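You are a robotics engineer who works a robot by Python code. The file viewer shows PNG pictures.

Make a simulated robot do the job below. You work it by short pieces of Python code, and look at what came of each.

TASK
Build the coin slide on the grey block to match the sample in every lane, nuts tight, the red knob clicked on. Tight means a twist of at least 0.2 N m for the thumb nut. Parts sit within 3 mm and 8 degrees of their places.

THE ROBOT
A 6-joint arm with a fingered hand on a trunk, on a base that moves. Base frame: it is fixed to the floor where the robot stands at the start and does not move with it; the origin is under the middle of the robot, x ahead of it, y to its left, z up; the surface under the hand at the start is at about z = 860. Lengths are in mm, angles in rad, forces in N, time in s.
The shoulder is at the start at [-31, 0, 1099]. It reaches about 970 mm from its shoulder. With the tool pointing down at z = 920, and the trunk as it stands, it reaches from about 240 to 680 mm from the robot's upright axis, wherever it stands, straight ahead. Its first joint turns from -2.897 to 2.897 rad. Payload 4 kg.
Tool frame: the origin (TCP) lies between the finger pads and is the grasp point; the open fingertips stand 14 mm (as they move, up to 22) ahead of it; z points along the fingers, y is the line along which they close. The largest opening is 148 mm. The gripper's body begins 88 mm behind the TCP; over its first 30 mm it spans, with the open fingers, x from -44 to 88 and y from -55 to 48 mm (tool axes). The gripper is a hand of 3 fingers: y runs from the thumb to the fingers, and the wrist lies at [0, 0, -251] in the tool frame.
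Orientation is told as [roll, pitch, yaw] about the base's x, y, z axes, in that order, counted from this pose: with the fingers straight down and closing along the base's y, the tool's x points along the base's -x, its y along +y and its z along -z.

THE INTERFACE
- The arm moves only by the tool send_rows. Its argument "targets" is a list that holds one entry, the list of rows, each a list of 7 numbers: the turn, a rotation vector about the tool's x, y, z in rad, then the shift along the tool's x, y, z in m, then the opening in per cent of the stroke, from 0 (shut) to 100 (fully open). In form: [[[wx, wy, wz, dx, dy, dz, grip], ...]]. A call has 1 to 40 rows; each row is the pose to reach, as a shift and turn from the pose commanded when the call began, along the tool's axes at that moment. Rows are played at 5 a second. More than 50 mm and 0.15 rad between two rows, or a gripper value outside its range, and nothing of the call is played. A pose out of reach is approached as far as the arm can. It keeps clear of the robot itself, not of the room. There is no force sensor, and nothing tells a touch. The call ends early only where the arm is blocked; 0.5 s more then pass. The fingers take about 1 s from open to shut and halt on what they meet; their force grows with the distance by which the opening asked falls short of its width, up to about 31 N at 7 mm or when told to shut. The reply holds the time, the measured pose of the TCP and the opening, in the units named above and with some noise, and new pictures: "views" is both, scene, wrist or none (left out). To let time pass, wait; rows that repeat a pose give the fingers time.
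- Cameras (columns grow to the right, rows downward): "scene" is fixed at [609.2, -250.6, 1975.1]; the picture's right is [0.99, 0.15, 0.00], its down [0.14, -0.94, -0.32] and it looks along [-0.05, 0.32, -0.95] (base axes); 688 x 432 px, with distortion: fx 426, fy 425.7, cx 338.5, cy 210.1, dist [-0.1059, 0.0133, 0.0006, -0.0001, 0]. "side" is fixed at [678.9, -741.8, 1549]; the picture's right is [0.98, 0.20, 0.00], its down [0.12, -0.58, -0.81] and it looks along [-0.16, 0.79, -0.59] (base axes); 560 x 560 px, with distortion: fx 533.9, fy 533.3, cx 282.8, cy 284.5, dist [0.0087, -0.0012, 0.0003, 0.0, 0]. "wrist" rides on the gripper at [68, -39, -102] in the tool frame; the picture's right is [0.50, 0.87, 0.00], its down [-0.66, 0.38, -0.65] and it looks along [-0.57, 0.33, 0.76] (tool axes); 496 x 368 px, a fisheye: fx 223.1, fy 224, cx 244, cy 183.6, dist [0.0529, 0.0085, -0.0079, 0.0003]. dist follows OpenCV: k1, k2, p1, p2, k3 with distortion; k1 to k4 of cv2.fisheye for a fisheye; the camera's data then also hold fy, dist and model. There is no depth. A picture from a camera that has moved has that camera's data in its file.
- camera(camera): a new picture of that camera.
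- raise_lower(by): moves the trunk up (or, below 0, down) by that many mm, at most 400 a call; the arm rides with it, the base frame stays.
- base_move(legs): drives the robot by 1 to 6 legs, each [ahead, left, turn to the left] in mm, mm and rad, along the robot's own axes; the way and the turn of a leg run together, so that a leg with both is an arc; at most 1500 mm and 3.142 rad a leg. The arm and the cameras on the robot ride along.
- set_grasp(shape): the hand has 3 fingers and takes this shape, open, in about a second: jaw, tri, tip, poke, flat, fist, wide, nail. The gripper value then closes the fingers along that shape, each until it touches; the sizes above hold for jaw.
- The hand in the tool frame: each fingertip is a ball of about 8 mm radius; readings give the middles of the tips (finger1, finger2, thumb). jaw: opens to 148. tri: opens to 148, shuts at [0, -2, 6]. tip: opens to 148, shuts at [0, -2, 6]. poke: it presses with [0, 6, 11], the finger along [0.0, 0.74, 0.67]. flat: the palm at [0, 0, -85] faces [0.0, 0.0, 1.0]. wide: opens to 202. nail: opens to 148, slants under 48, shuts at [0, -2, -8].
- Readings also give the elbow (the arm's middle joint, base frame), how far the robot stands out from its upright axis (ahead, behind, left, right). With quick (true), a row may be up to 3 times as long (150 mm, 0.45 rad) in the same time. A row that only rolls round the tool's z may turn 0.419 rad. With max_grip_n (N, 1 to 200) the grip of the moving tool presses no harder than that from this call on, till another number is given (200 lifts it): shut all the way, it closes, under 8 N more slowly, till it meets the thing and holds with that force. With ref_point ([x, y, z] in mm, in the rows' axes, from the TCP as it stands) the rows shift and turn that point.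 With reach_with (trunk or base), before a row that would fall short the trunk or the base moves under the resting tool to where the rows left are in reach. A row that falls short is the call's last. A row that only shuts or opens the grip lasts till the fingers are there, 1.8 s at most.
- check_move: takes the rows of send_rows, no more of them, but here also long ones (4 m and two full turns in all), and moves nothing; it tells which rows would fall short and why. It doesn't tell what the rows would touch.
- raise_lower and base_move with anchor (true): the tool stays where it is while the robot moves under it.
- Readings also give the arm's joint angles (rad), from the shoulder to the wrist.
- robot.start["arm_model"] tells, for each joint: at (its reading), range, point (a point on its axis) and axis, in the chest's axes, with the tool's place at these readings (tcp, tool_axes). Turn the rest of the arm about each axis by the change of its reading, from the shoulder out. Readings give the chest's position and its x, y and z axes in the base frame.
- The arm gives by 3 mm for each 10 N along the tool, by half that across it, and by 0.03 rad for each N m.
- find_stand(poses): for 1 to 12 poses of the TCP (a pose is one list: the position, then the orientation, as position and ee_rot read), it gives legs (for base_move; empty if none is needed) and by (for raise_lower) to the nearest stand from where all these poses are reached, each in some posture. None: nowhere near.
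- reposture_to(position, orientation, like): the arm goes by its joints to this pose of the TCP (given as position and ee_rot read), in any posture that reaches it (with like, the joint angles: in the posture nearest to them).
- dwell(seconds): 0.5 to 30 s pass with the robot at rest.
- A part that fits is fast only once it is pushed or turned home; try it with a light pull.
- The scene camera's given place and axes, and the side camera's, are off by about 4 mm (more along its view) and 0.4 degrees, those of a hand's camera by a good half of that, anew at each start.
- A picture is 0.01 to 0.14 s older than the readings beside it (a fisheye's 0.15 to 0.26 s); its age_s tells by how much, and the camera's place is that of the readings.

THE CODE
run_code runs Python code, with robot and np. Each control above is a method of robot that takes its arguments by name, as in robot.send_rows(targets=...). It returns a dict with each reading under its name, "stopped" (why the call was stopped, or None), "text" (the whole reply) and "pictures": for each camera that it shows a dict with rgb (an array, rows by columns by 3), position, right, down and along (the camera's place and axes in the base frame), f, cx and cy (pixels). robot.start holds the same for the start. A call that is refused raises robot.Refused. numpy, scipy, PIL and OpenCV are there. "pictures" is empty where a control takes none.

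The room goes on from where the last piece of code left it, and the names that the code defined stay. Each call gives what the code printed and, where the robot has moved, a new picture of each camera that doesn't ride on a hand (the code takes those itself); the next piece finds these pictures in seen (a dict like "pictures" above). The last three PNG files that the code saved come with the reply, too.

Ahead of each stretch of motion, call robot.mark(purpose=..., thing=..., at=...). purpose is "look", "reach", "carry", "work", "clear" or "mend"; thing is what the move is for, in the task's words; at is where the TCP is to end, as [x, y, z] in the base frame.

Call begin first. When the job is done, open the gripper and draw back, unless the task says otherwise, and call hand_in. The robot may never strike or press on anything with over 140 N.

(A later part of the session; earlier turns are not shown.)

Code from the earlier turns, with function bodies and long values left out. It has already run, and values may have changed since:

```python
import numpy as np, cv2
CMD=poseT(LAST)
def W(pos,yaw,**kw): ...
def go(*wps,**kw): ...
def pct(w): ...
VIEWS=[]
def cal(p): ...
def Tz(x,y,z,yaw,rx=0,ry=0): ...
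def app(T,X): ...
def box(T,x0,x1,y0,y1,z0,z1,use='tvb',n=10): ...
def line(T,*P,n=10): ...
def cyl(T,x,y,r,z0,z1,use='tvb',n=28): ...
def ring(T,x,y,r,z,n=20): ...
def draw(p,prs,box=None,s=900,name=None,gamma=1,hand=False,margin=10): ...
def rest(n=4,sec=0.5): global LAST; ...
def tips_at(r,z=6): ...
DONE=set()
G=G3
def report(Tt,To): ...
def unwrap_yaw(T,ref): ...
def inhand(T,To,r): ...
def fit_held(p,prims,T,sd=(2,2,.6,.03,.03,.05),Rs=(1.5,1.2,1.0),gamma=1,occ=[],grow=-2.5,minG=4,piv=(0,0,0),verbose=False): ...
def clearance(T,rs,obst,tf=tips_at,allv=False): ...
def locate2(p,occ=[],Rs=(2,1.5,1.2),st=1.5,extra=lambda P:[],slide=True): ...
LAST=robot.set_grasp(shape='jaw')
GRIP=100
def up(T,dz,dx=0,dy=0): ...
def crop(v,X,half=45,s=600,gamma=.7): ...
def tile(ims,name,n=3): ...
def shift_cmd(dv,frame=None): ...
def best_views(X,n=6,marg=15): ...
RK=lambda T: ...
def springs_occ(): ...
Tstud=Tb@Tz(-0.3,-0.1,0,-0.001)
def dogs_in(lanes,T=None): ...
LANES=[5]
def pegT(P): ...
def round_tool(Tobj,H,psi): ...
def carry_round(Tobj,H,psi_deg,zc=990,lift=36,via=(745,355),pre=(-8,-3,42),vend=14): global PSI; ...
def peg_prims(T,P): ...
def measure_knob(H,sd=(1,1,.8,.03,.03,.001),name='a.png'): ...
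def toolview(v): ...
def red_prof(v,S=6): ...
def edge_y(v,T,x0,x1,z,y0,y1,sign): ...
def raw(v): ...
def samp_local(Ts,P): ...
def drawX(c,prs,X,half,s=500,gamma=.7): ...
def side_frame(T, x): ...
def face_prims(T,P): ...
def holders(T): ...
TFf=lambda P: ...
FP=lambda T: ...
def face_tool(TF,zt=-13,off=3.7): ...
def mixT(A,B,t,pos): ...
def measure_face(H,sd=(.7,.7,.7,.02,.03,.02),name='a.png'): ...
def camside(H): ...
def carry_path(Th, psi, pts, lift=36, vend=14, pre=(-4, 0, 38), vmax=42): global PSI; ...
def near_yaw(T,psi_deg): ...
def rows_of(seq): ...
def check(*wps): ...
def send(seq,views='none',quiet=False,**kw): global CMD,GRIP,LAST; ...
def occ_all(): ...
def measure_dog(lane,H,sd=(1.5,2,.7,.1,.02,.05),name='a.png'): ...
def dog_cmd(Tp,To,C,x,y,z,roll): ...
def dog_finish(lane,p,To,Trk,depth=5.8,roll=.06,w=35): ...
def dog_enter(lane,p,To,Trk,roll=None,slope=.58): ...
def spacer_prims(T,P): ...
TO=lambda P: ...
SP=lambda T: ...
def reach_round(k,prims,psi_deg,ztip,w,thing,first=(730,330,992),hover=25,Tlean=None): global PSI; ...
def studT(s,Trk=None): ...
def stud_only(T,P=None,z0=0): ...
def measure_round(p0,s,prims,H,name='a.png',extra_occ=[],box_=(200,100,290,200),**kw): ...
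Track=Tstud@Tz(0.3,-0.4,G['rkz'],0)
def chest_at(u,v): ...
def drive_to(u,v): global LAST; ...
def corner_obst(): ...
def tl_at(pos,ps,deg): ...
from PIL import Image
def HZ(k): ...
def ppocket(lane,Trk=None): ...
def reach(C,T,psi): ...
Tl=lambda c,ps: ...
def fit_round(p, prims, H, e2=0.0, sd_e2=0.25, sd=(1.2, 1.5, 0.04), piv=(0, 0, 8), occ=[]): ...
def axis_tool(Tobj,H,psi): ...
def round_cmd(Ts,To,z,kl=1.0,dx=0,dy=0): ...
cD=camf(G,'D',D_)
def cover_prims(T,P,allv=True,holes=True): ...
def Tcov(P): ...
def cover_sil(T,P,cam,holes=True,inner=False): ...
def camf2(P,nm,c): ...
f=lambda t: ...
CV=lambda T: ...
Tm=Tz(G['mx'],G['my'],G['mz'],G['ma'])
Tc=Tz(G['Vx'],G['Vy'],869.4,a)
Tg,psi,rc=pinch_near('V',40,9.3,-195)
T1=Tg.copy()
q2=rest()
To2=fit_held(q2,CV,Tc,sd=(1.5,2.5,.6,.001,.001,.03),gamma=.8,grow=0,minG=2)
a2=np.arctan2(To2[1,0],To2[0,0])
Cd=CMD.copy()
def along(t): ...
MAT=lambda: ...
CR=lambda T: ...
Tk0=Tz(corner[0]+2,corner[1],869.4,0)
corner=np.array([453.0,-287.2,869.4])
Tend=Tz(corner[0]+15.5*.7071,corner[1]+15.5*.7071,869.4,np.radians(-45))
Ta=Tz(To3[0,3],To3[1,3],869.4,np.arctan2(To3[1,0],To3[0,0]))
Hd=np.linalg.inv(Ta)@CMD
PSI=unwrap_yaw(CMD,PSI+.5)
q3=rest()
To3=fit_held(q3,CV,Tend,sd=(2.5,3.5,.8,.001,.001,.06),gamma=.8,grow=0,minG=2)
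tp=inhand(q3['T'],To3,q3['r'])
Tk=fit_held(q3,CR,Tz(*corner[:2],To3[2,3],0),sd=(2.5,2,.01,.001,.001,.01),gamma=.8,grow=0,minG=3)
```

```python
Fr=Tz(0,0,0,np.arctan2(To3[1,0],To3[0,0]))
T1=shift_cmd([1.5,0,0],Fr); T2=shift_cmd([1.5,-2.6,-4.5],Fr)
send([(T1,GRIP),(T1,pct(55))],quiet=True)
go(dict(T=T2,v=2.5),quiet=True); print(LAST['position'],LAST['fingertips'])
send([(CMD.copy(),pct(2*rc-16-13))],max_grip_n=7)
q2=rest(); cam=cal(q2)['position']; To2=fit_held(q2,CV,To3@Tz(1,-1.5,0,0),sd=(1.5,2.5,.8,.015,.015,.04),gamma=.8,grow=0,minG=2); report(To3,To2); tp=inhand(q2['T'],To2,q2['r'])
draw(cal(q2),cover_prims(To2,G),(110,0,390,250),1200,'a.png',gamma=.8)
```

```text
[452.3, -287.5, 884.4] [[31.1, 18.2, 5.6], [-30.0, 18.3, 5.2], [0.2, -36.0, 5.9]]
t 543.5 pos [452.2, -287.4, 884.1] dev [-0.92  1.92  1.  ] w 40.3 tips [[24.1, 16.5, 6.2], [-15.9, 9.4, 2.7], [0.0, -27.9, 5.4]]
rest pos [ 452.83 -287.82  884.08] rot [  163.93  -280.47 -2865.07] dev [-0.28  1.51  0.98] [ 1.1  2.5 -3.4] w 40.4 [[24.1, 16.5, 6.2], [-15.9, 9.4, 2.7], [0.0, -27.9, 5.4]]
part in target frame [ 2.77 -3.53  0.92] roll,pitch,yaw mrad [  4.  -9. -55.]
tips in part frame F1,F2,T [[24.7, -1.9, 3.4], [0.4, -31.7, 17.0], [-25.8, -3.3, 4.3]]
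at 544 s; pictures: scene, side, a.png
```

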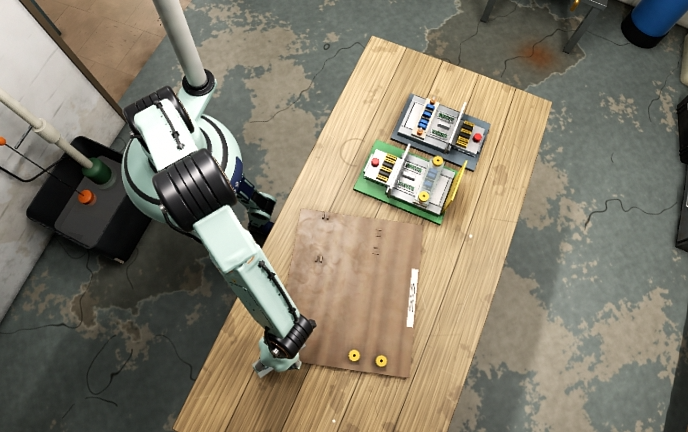

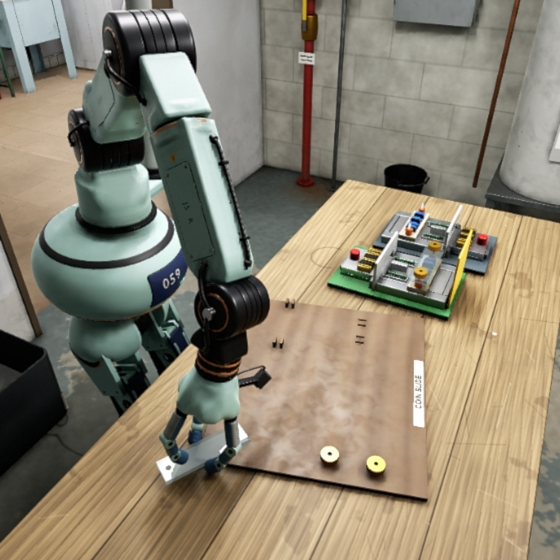

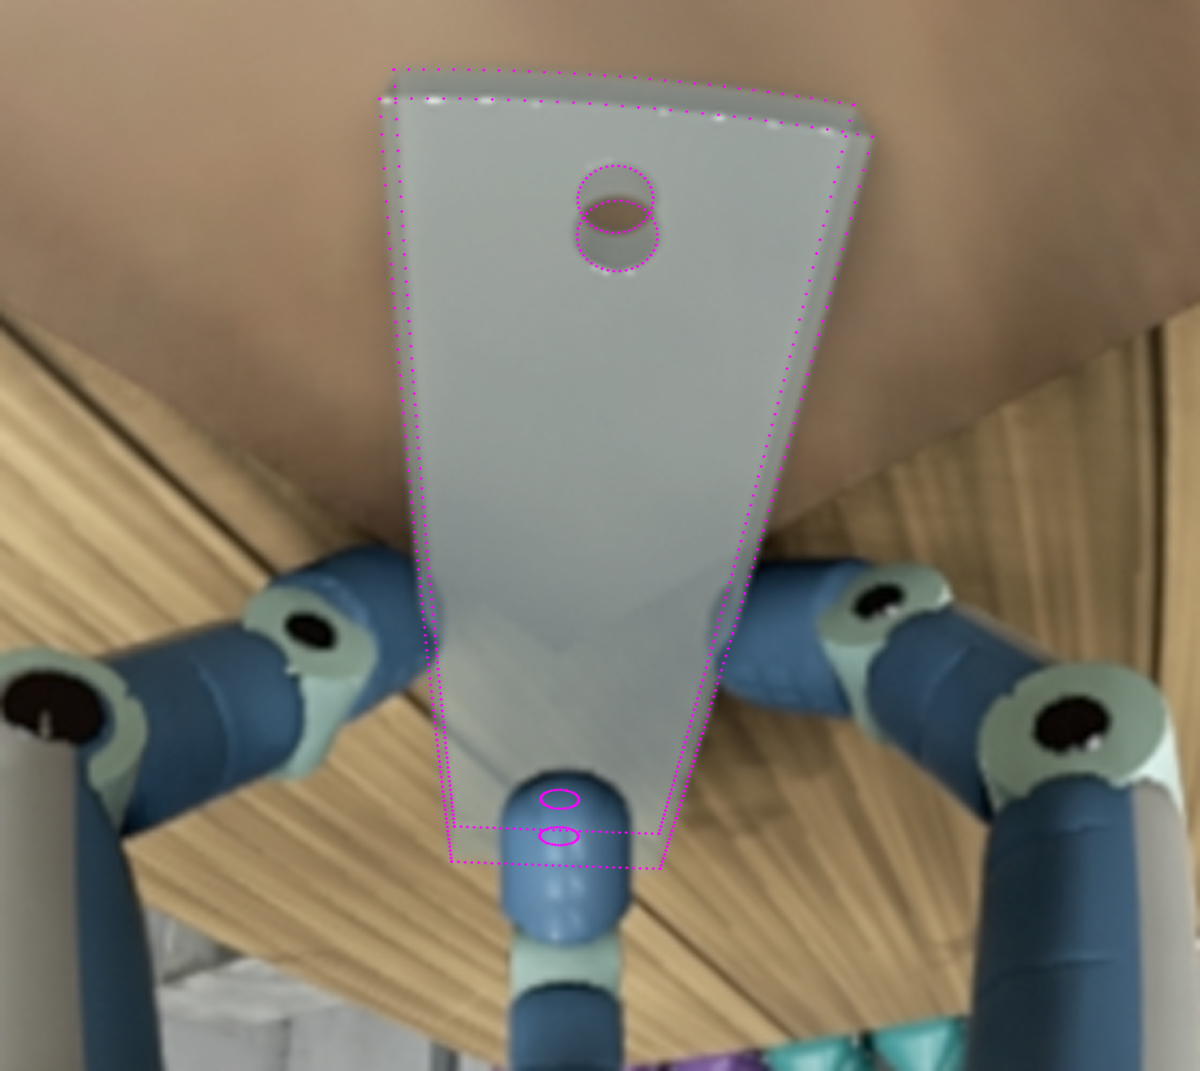

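```python
H=np.linalg.inv(q2['T'])@To2
robot.mark(purpose='carry',thing='clear cover',at=((Tstud@Tz(0,0,25.6,0)@np.linalg.inv(H))[:3,3]).tolist())
go(dict(T=up(CMD,6),v=4,b=2),dict(T=up(CMD,24,3,3),v=8),quiet=True)
q3=rest(); cam=cal(q3)['position']; To3=fit_held(q3,CV,q3['T']@H,sd=(1.5,2,1.,.04,.02,.04),gamma=.8,grow=0,minG=2,piv=(0,-2,4)); report(q3['T']@H,To3); inhand(q3['T'],To3,q3['r'])
draw(cal(q3),cover_prims(To3,G),(110,0,390,250),1200,'a.png',gamma=.8)
```

```text
rest pos [ 455.62 -286.41  908.38] rot [  163.86  -280.12 -2864.53] dev [-0.5  -0.08  1.28] [ 1.3  2.2 -2.9] w 40.0 [[24.5, 16.5, 5.9], [-15.9, 9.4, 2.7], [0.0, -27.9, 5.4]]
part in target frame [-0.35  0.46 -0.42] roll,pitch,yaw mrad [-17.   2.  22.]
tips in part frame F1,F2,T [[25.2, -2.6, 4.0], [-0.0, -32.5, 16.9], [-25.5, -3.3, 4.6]]
at 546 s; pictures: scene, side, a.png
```

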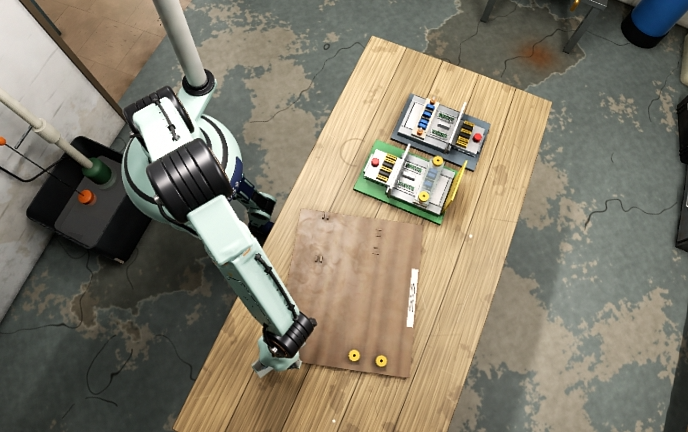

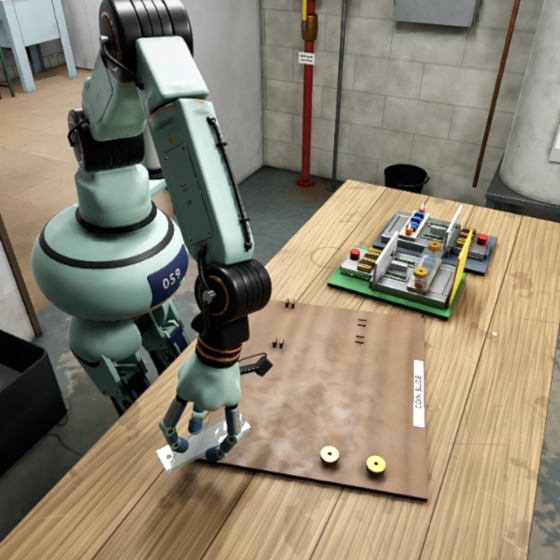

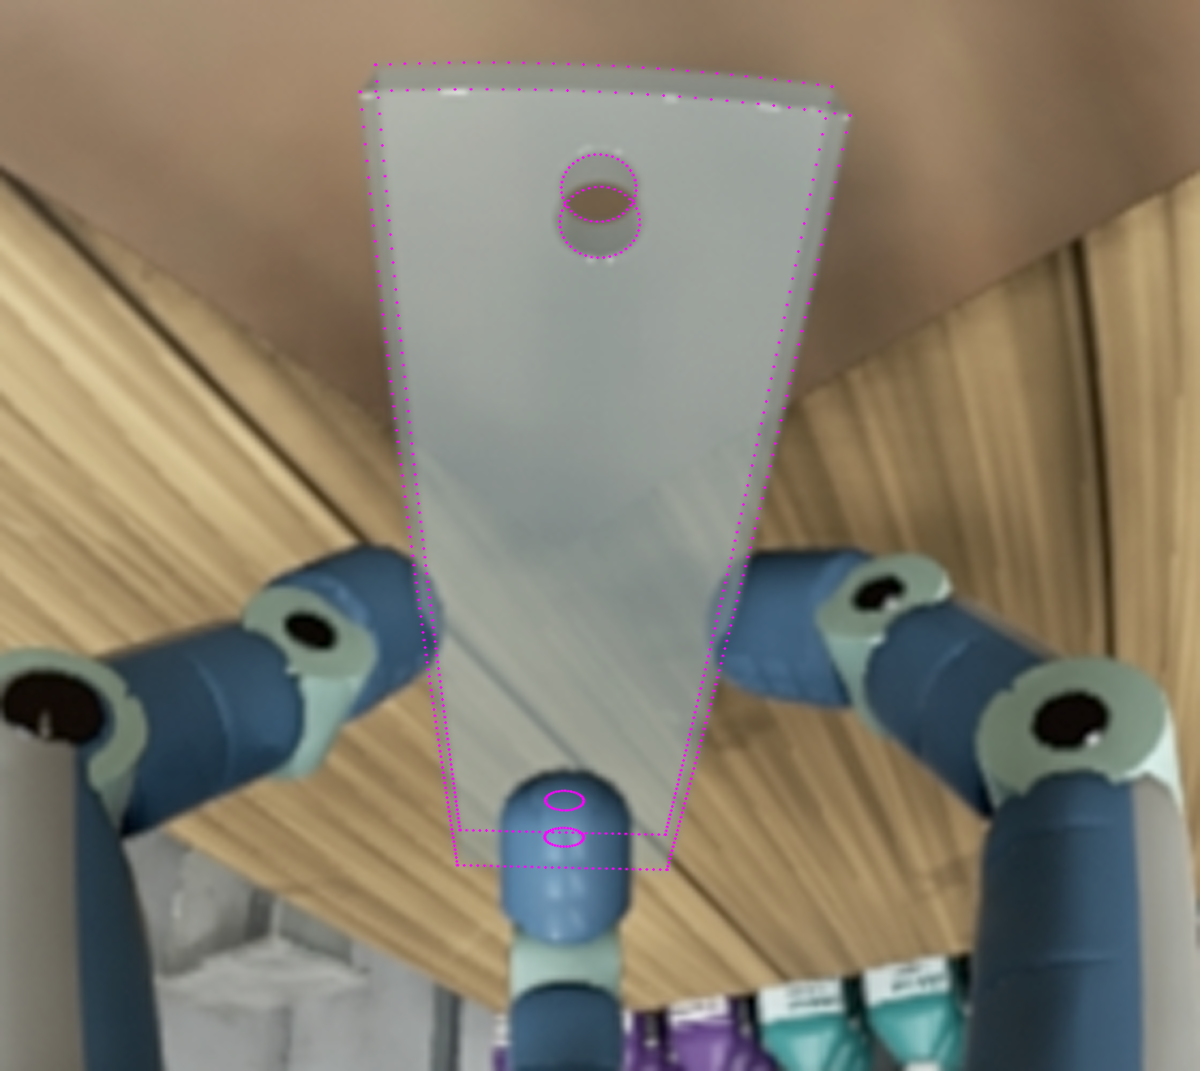

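```python
H=np.linalg.inv(q3['T'])@To3
Th=Tstud@Tz(0,0,54,0)@np.linalg.inv(H); psi=near_yaw(Th,-136); print(np.degrees(psi),Th[:3,3])
carry_path(Th,psi,[(492,-215,968,.1,45),(670,80,1004,.6,90),(744,335,1004,.95,55)],lift=0,pre=(-4,-10,26),vmax=36,vend=12)
p=rest()
Image.fromarray(np.clip(p['rgb'],0,255).astype(np.uint8)).crop((110,0,390,250)).resize((1120,1000),Image.BICUBIC).save('b.png')
cam=cal(p)['position']; To=fit_held(p,CV,p['T']@H,sd=(1.,1.5,.7,.04,.02,.04),gamma=1,grow=0,minG=2,piv=(0,-3,4)); report(p['T']@H,To); inhand(p['T'],To,p['r'])
draw(cal(p),cover_prims(To,G),(110,0,390,250),1120,'a.png',gamma=1)
```

```text
-134.7248010163029 [760.47 413.12 961.32]
rest pos [760.35 413.2  961.92] rot [  157.43  -269.63 -2351.26] dev [-0.12  0.08  0.6 ] [-2.2 -5.7  1.7] w 40.2 [[24.5, 16.5, 5.9], [-15.9, 9.4, 2.7], [0.0, -27.9, 5.4]]
part in target frame [0.09 0.29 0.  ] roll,pitch,yaw mrad [-2.  3. 12.]
tips in part frame F1,F2,T [[25.0, -3.2, 4.0], [-0.5, -32.8, 16.8], [-25.7, -3.3, 4.5]]
at 552 s; pictures: scene, side, b.png, a.png
```

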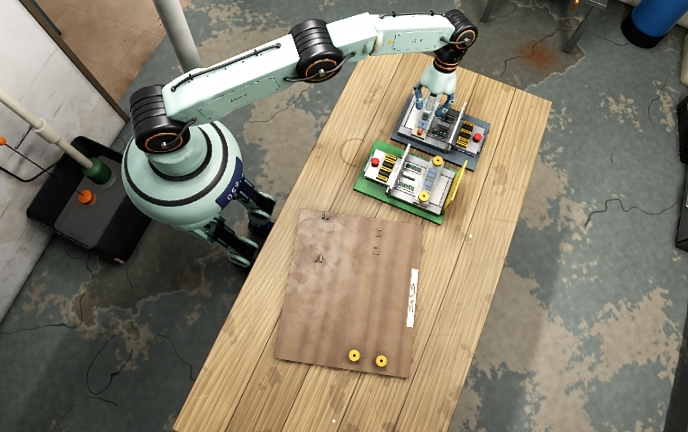

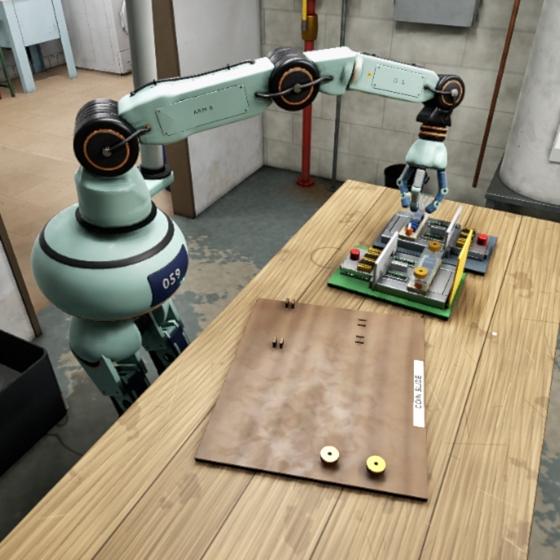

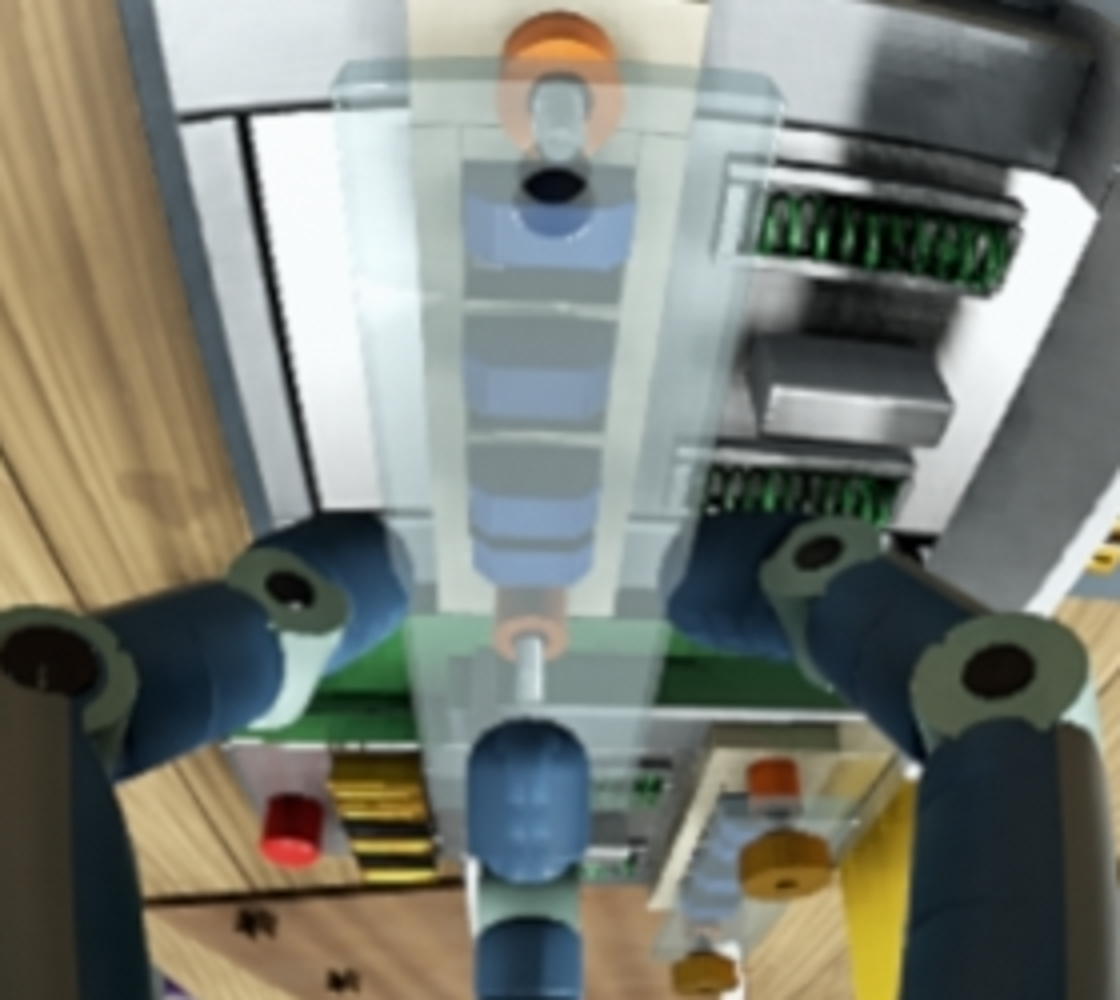

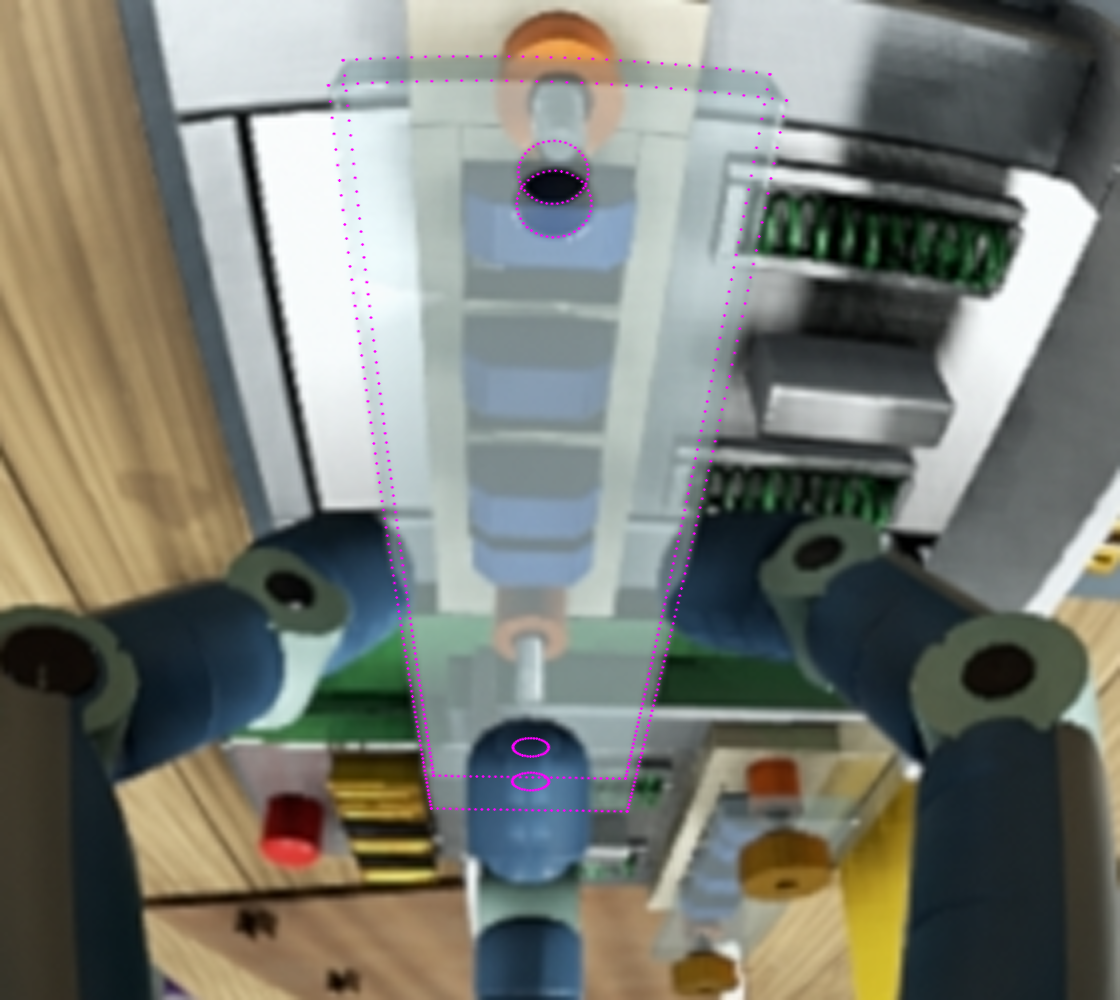

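```python
def STK(T):
    o=[]
    for s in(1,-1): o+=[cyl(T,0,56*s,2.9,26.5,42.6,'v',14),ring(T,0,56*s,2.1,43.6,8),cyl(T,0,56*s,G['oR'],11.3,25.6,'tvb',20)]
    return o
def measure_cover(H,p0=None,name='a.png'):
    global cam
    p0=p0 or rest(); cam=cal(p0)['position']
    To=fit_held(p0,CV,p0['T']@H,sd=(.7,1.,.6,.02,.015,.025),gamma=1,grow=0,minG=2,piv=(0,-3,4)); print('slip',end=' '); report(p0['T']@H,To); H=np.linalg.inv(p0['T'])@To
    oc=[dict(q,use='') for q in dogs_in(LANES) if q['k']=='box']+[cyl(Tstud,0,56*s,8,11.3,25.6,'') for s in(1,-1)]
    p,u=locate2(p0,oc+springs_occ(),extra=lambda P:RK(Track)); To=p['T']@H
    Ts=fit_held(p,STK,Tstud,sd=(.8,.8,.4,.001,.001,.006),gamma=1,grow=0,minG=3); print('studs',end=' '); report(Tstud,Ts)
    d,e=report(Ts,To); hb=app(np.linalg.inv(Ts)@To,np.array([[0,56,0],[0,-56,0.]]))-[[0,56,0],[0,-56,0]]; print('hole bottoms (far, near)',hb)
    draw(cal(p),cover_prims(To,G)+STK(Ts),(170,0,330,215),1100,name,gamma=1)
    return p,To,Ts,H
p,To,Ts,H=measure_cover(H,p)
```

```text
slip part in target frame [ 0.09  0.29 -0.02] roll,pitch,yaw mrad [-2.  2. 12.]
view shift [ 0.36  0.64 -0.14  1.58  4.37 -2.46] slide 62.72 0.2 0.0032
studs part in target frame [ 0.59 -0.97  0.42] roll,pitch,yaw mrad [-0.  0. -2.]
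part in target frame [-0.42  2.   54.02] roll,pitch,yaw mrad [-2.  0. 13.]
hole bottoms (far, near) [[-1.15  2.   53.91]
 [ 0.31  2.01 54.13]]
at 552 s; pictures: a.png
```

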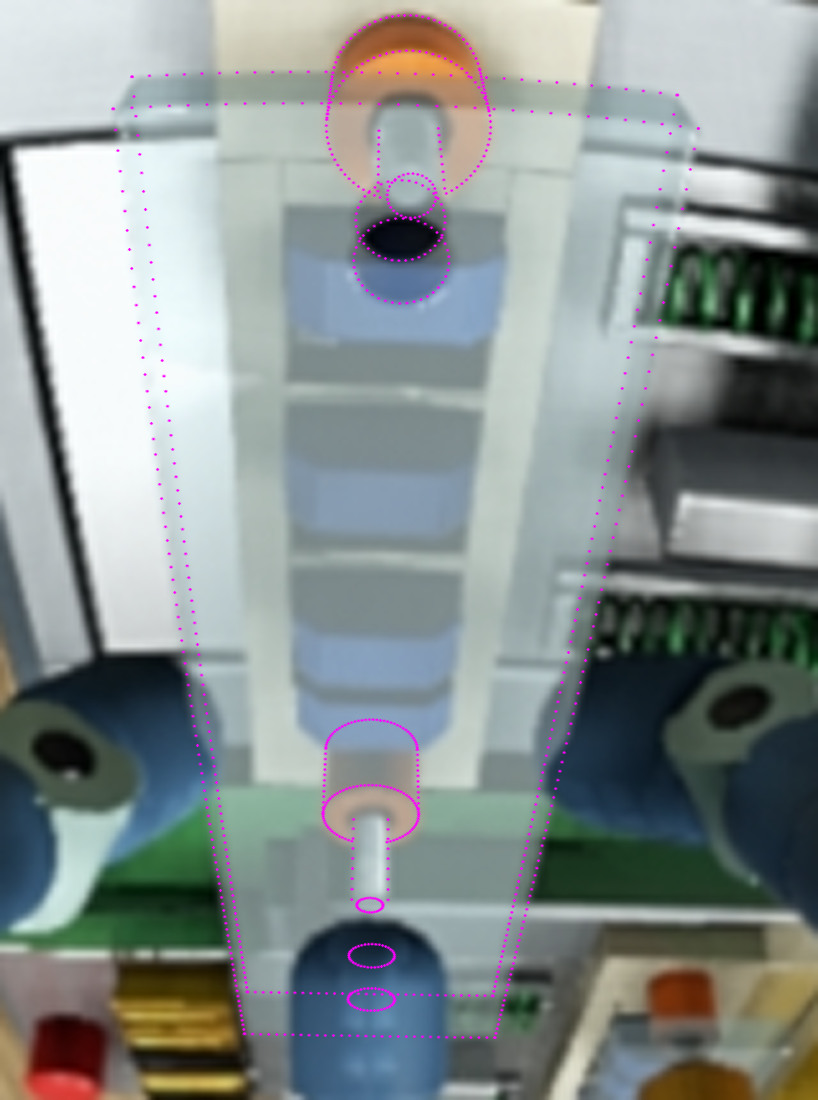

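```python
def obj_cmd(Tt,To): return Tt@np.linalg.inv(To)@CMD
Tt=Ts@Tz(0,.3,46.5,0)
go(dict(T=up(obj_cmd(Tt,To),3.5),v=3,b=1),dict(T=obj_cmd(Tt,To),v=2.5),quiet=True)
p,To,Ts,H=measure_cover(H)
tile([crop(p,app(Ts,np.array([[0,56,47.]]))[0],22,700,1),drawX(cal(p),cover_prims(To,G)+STK(Ts),app(Ts,np.array([[0,56,47.]]))[0],22,700,1)],'b.png',2)
```

```text
rest pos [759.95 411.38 953.95] rot [  149.01  -265.86 -2366.99] dev [-0.27 -0.03  0.19] [ 4.3 -1.9 -3.2] w 40.2 [[24.5, 16.5, 5.9], [-15.9, 9.4, 2.7], [0.0, -27.9, 5.4]]
slip part in target frame [-0.04  0.06  0.13] roll,pitch,yaw mrad [ 1.  1. -0.]
view shift [ 0.32  0.97  0.35  0.19  3.1  -1.57] slide 62.77 0.27 0.0019
studs part in target frame [ 0.68 -0.85  0.57] roll,pitch,yaw mrad [-0.  0. -2.]
part in target frame [-0.38  0.45 46.59] roll,pitch,yaw mrad [ 6.  5. -4.]
hole bottoms (far, near) [[-0.14  0.45 46.91]
 [-0.62  0.46 46.27]]
at 554 s; pictures: scene, side, a.png, b.png
```

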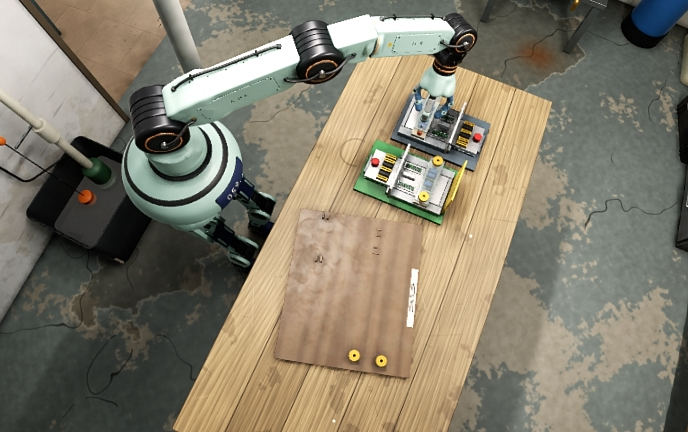

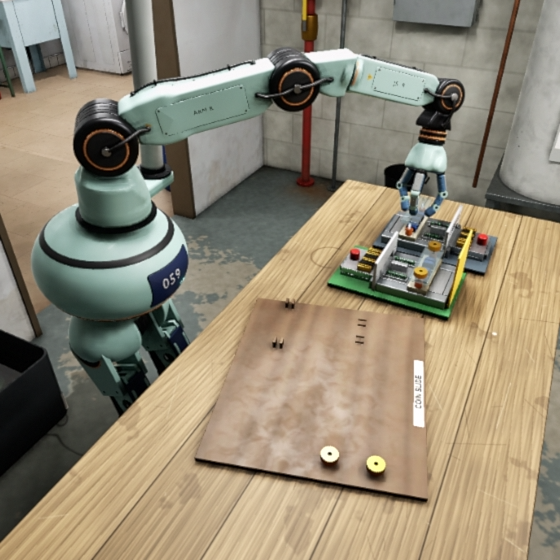

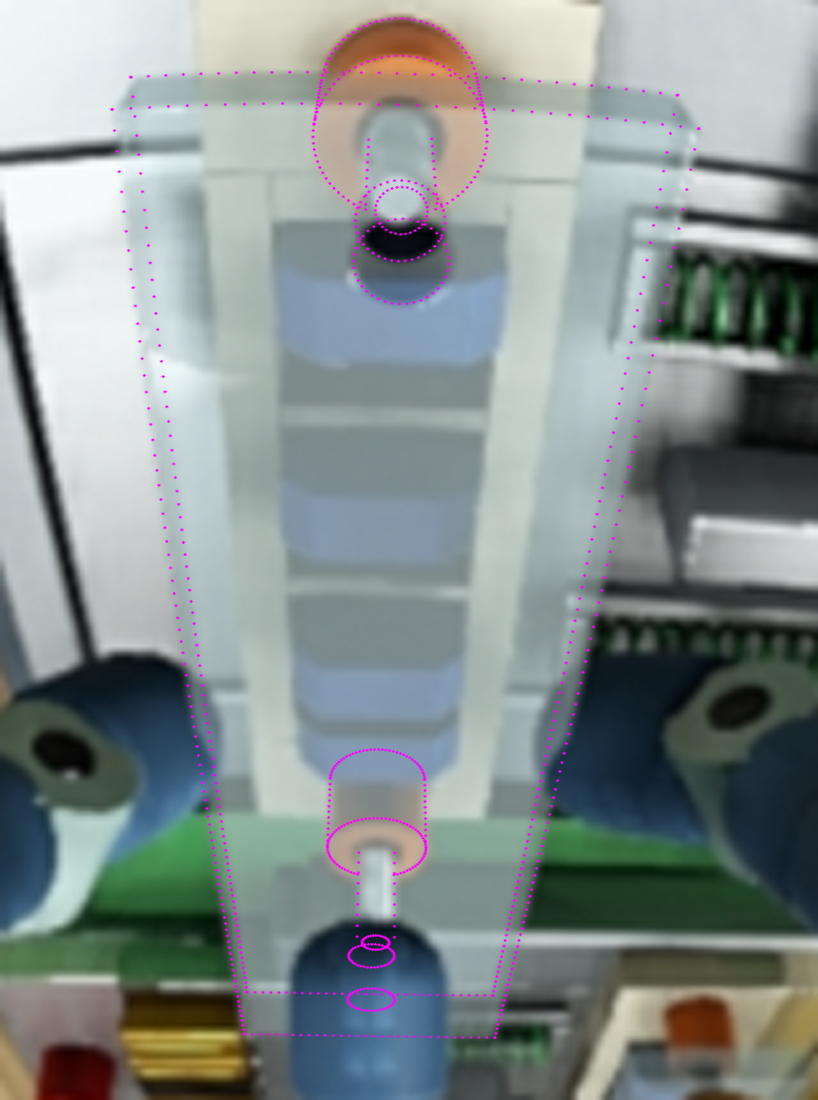

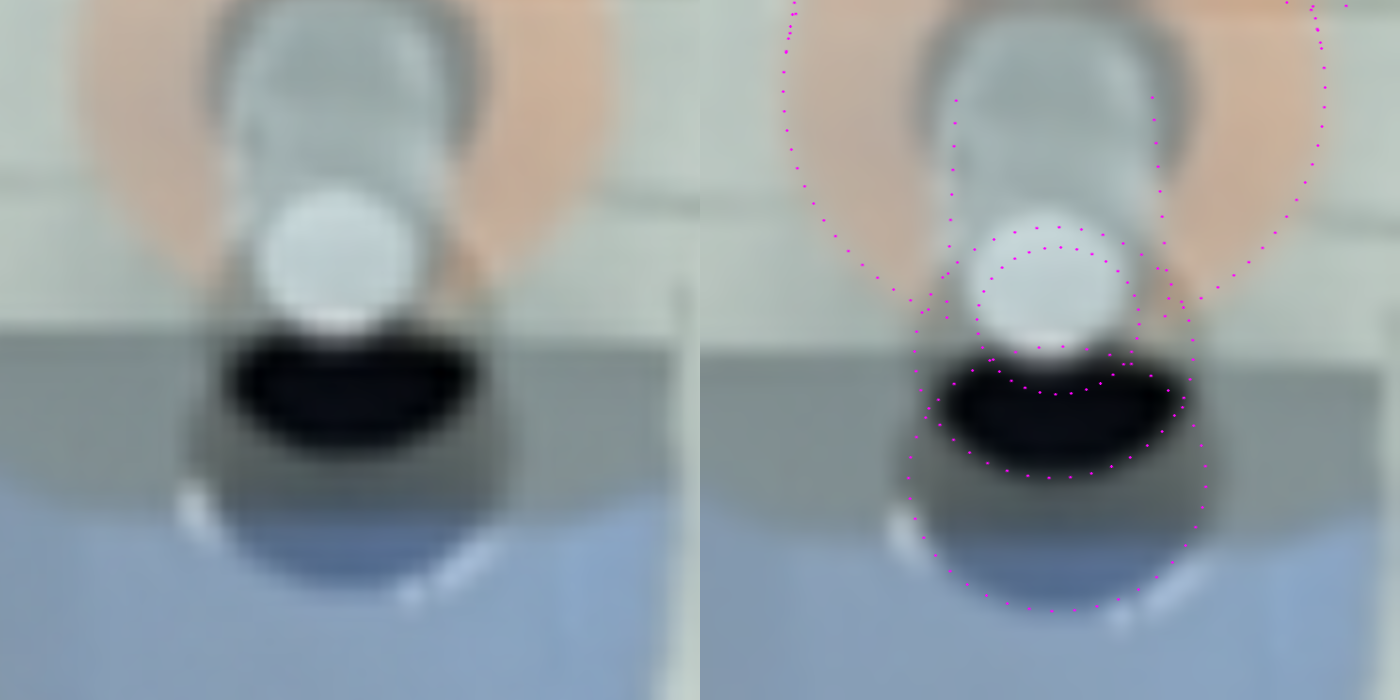

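```python
Tt=Ts@Tz(-.15,.65,0,.002)
go(dict(T=obj_cmd(Tt@Tz(0,0,45.3,0),To),v=1.5),dict(T=obj_cmd(Tt@Tz(0,0,39.3,0),To),v=1.3),quiet=True)
p,To,Ts,H2=measure_cover(H)
```

```text
rest pos [761.   411.86 945.83] rot [  155.38  -271.07 -2358.63] dev [ 0.46  0.26 -0.72] [3.1 0.7 0.6] w 40.2 [[24.5, 16.5, 5.9], [-15.9, 9.4, 2.7], [0.0, -27.9, 5.4]]
slip part in target frame [-0.16  0.13 -0.07] roll,pitch,yaw mrad [-3.  3.  1.]
view shift [ 0.28 -0.33  0.2   2.16  3.24 -3.08] slide 62.88 0.43 0.0036
studs part in target frame [ 0.66 -0.79  0.21] roll,pitch,yaw mrad [ 0. -0. -3.]
part in target frame [ 0.58 -0.06 38.53] roll,pitch,yaw mrad [-3.  6.  6.]
hole bottoms (far, near) [[ 0.23 -0.06 38.37]
 [ 0.93 -0.06 38.7 ]]
at 556 s; pictures: scene, side, a.png
```

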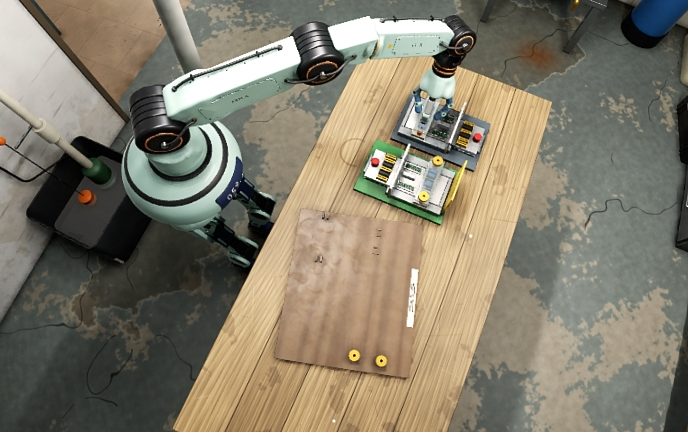

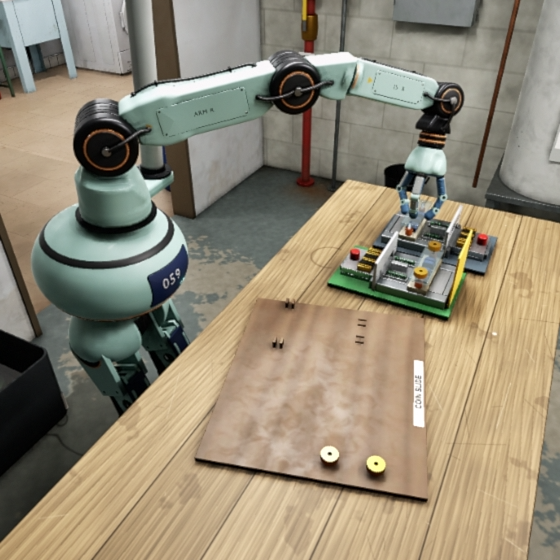

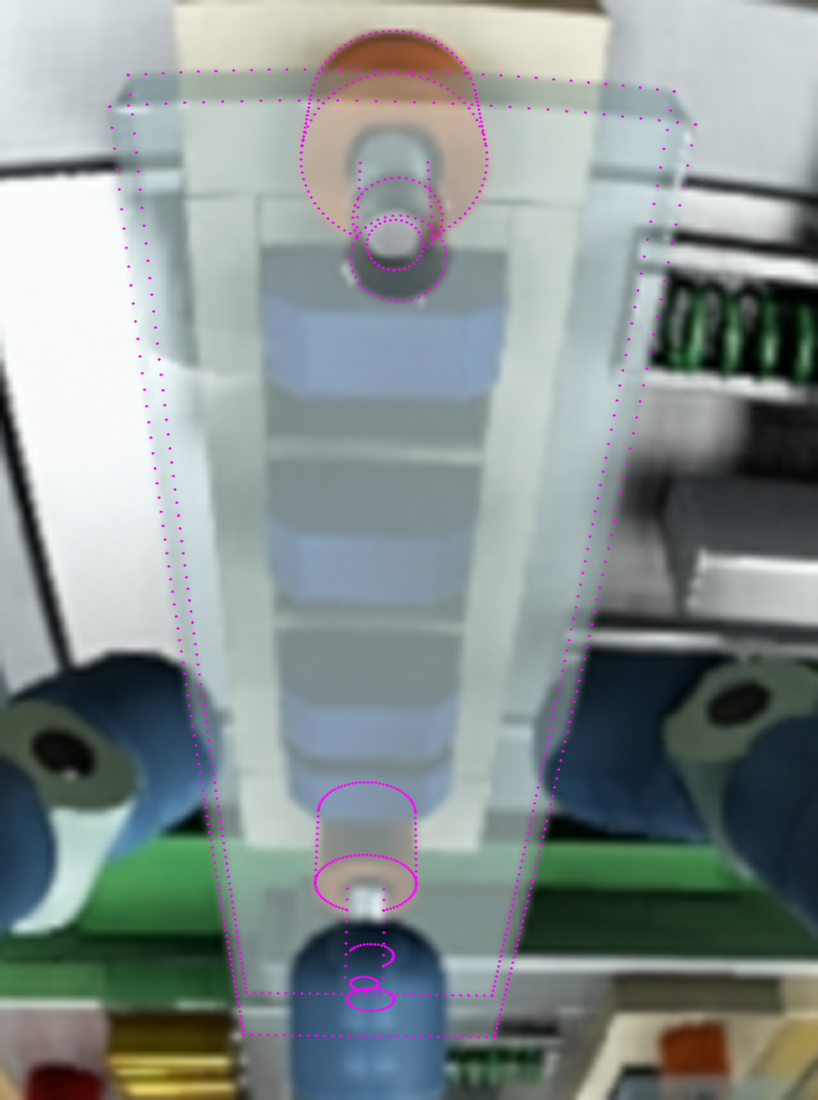

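```python
obS={'stud':[cyl(Tstud,0,-56,2.9,0,42.8,''),cyl(Tstud,0,-56,2.1,0,43.6,'')]}
for z in(27,29,31,33,35):
    T=Tstud@Tz(0,0,z,0)@np.linalg.inv(H2)
    print(z,[clearance(T,[r_],obS)[0] for r_ in(31,32,33,34)],app(np.linalg.inv(Tstud)@T,tips_at(33))[1])
```

```text
27 [-2.2, -3.0, -3.8, -4.5] [ -0.26 -47.83  44.97]
29 [-1.5, -2.2, -2.8, -3.3] [ -0.26 -47.83  46.97]
31 [-0.4, -0.9, -1.4, -1.9] [ -0.26 -47.83  48.97]
33 [0.9, 0.5, 0.0, -0.3] [ -0.26 -47.83  50.97]
35 [2.4, 2.0, 1.7, 1.4] [ -0.26 -47.83  52.97]
at 556 s; pictures: none, as the robot has not moved
```

```python
go(dict(T=shift_cmd([-.4,.5,-3.6]),v=2),quiet=True)
robot.mark(purpose='clear',thing='clear cover',at=(CMD[:3,3]+[0,0,50]).tolist())
send([(CMD.copy(),pct(51))],quiet=True)
T1=CMD.copy(); y0=unwrap_yaw(CMD,PSI)
go(dict(T=up(T1,20),v=10,b=6),W(T1[:3,3]+[-8,-14,48],y0+.15,v=20),quiet=True); PSI=y0+.15
p=rest(); cam=cal(p)['position']
oc=[dict(q,use='') for q in dogs_in(LANES) if q['k']=='box']+[cyl(Tstud,0,56*s,8,11.3,25.6,'') for s in(1,-1)]
p,u=locate2(p,oc+springs_occ(),extra=lambda P:RK(Track))
T0_=Tstud@Tz(0,0,25.6,0); To=fit_held(p,CV,T0_,sd=(.7,.7,2,.03,.01,.01),gamma=1,grow=0,minG=2); report(T0_,To)
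draw(cal(p),cover_prims(To,G)+STK(Tstud),(150,0,340,215),1100,'a.png',gamma=1)
```

```text
rest pos [753.09 397.21 991.01] rot [    2.64    -0.17 -2214.83] dev [ 0.8  -0.97  0.05] [-1.7 -2.  -4.9] w 52.6 [[28.9, 16.8, 6.9], [-28.9, 16.5, 4.9], [-0.4, -33.2, 6.2]]
view shift [ 0.23  0.86  0.42  2.74  2.86 -3.12] slide 62.69 0.32 0.0049
part in target frame [ 0.38 -0.09  2.48] roll,pitch,yaw mrad [-6. -1.  1.]
at 561 s; pictures: scene, side, a.png
```

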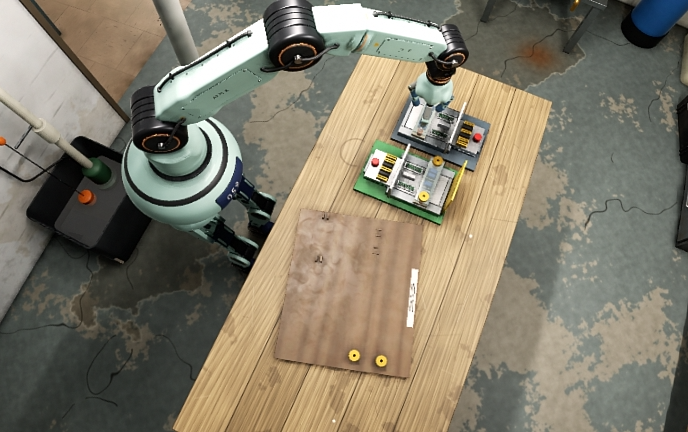

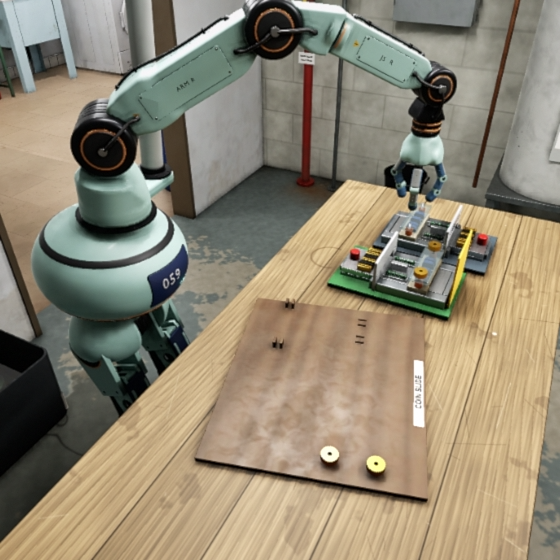

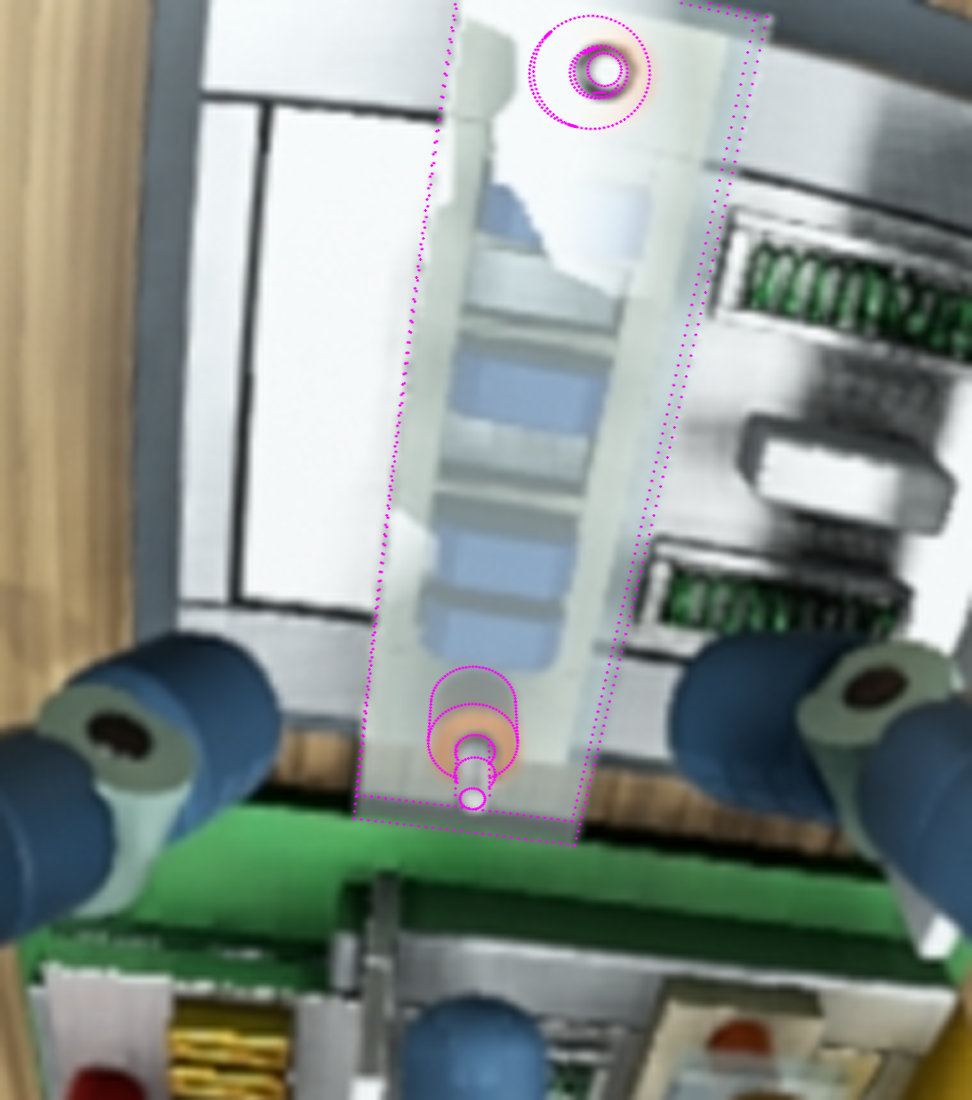

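```python
DONE.add('cover'); W_cov=p
n=len(VIEWS); print(n,[(i,VIEWS[i]['r']['clock']) for i in range(n-34,n) if 'r' in VIEWS[i]])
TS=Tz(G['Sx'],G['Sy'],G['bz'],G['Sa'])
X=app(TS,np.array([[0,-56,30.]]))[0]; print(X); bv=best_views(X,16,25); print(bv)
def stack_prims(T,P,s,cam):
    return [cyl(T,0,56*s,8,P['z0'],P['z1'],'vb',20),cyl(T,0,56*s,P['nR'],P['nz0'],P['nz1'],'tvb',28),ring(T,0,56*s,2.6,P['nz1'],8)]
P=dict(z0=11.3,z1=28,nR=13.4,nz0=40,nz1=50.5)
ims=[]
for _,i in [b for b in bv if b[1] not in(39,36)][:8]:
    c=cal(VIEWS[i]); ims.append(drawX(c,stack_prims(TS,P,-1,None)+cover_prims(TS@Tz(0,0,28,0),G),X,30,380,.8))
tile(ims,'a.png',4)
```

```text
178 [(144, 465.5), (145, 471.6), (146, 473.5), (147, 474.4), (148, 476.3), (149, 477.8), (150, 481.6), (151, 487.2), (152, 489.2), (153, 491.1), (154, 497.2), (155, 498.8), (156, 500.2), (157, 502.3), (158, 504.7), (159, 507.8), (160, 513.2), (161, 515.3), (162, 517.2), (163, 519.4), (164, 522.1), (165, 523.3), (166, 526.8), (167, 529.9), (168, 531.9), (169, 535.2), (170, 537.8), (171, 540.1), (172, 544.0), (173, 546.1), (174, 552.3), (175, 554.0), (176, 556.3), (177, 560.8)]
[803.21 275.65 923.53]
[(182, 6), (182, 11), (182, 103), (186, 140), (187, 10), (189, 7), (193, 9), (199, 110), (199, 139), (204, 138), (206, 136), (206, 137), (207, 75), (210, 60), (211, 135), (214, 17)]
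at 561 s; pictures: a.png
```

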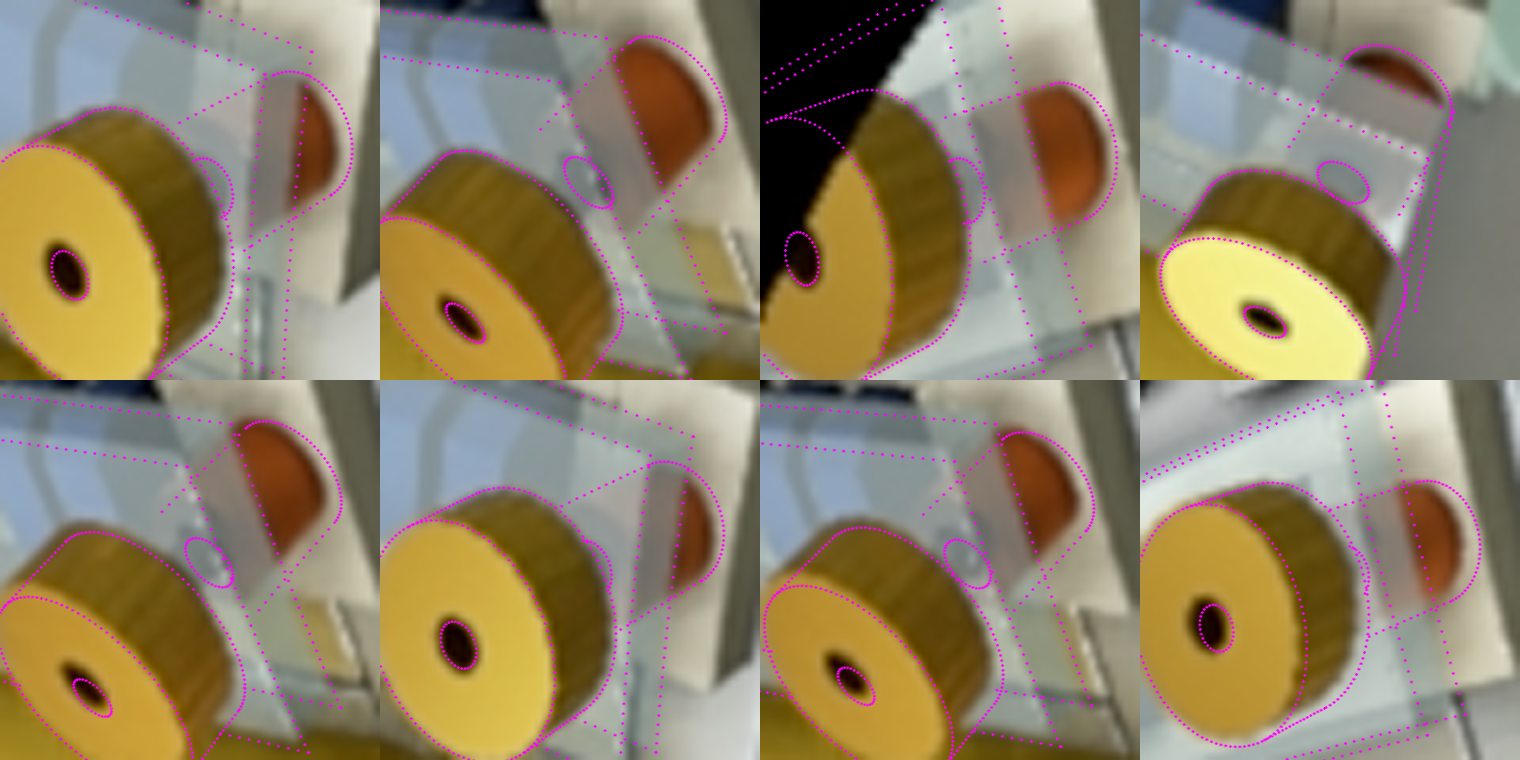

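```python
for n_ in('n1','n2'):
    X=[G[n_+'x'],G[n_+'y'],877]; bv=best_views(X,8,22); print(n_,bv)
    tile([crop(VIEWS[i],X,34,380,.6) for _,i in bv],'a.png' if n_=='n1' else 'b.png',4)
tile([crop(cD,[G[n_+'x'],G[n_+'y'],877],16,500,.7) for n_ in('n1','n2')],'c.png',2)
```

```text
n1 [(137, 161), (137, 162), (138, 164), (138, 165), (153, 163), (158, 160), (168, 152), (168, 153)]
n2 [(105, 144), (106, 143), (124, 142), (158, 152), (158, 153), (175, 151), (211, 3), (212, 4)]
at 561 s; pictures: a.png, b.png, c.png
```

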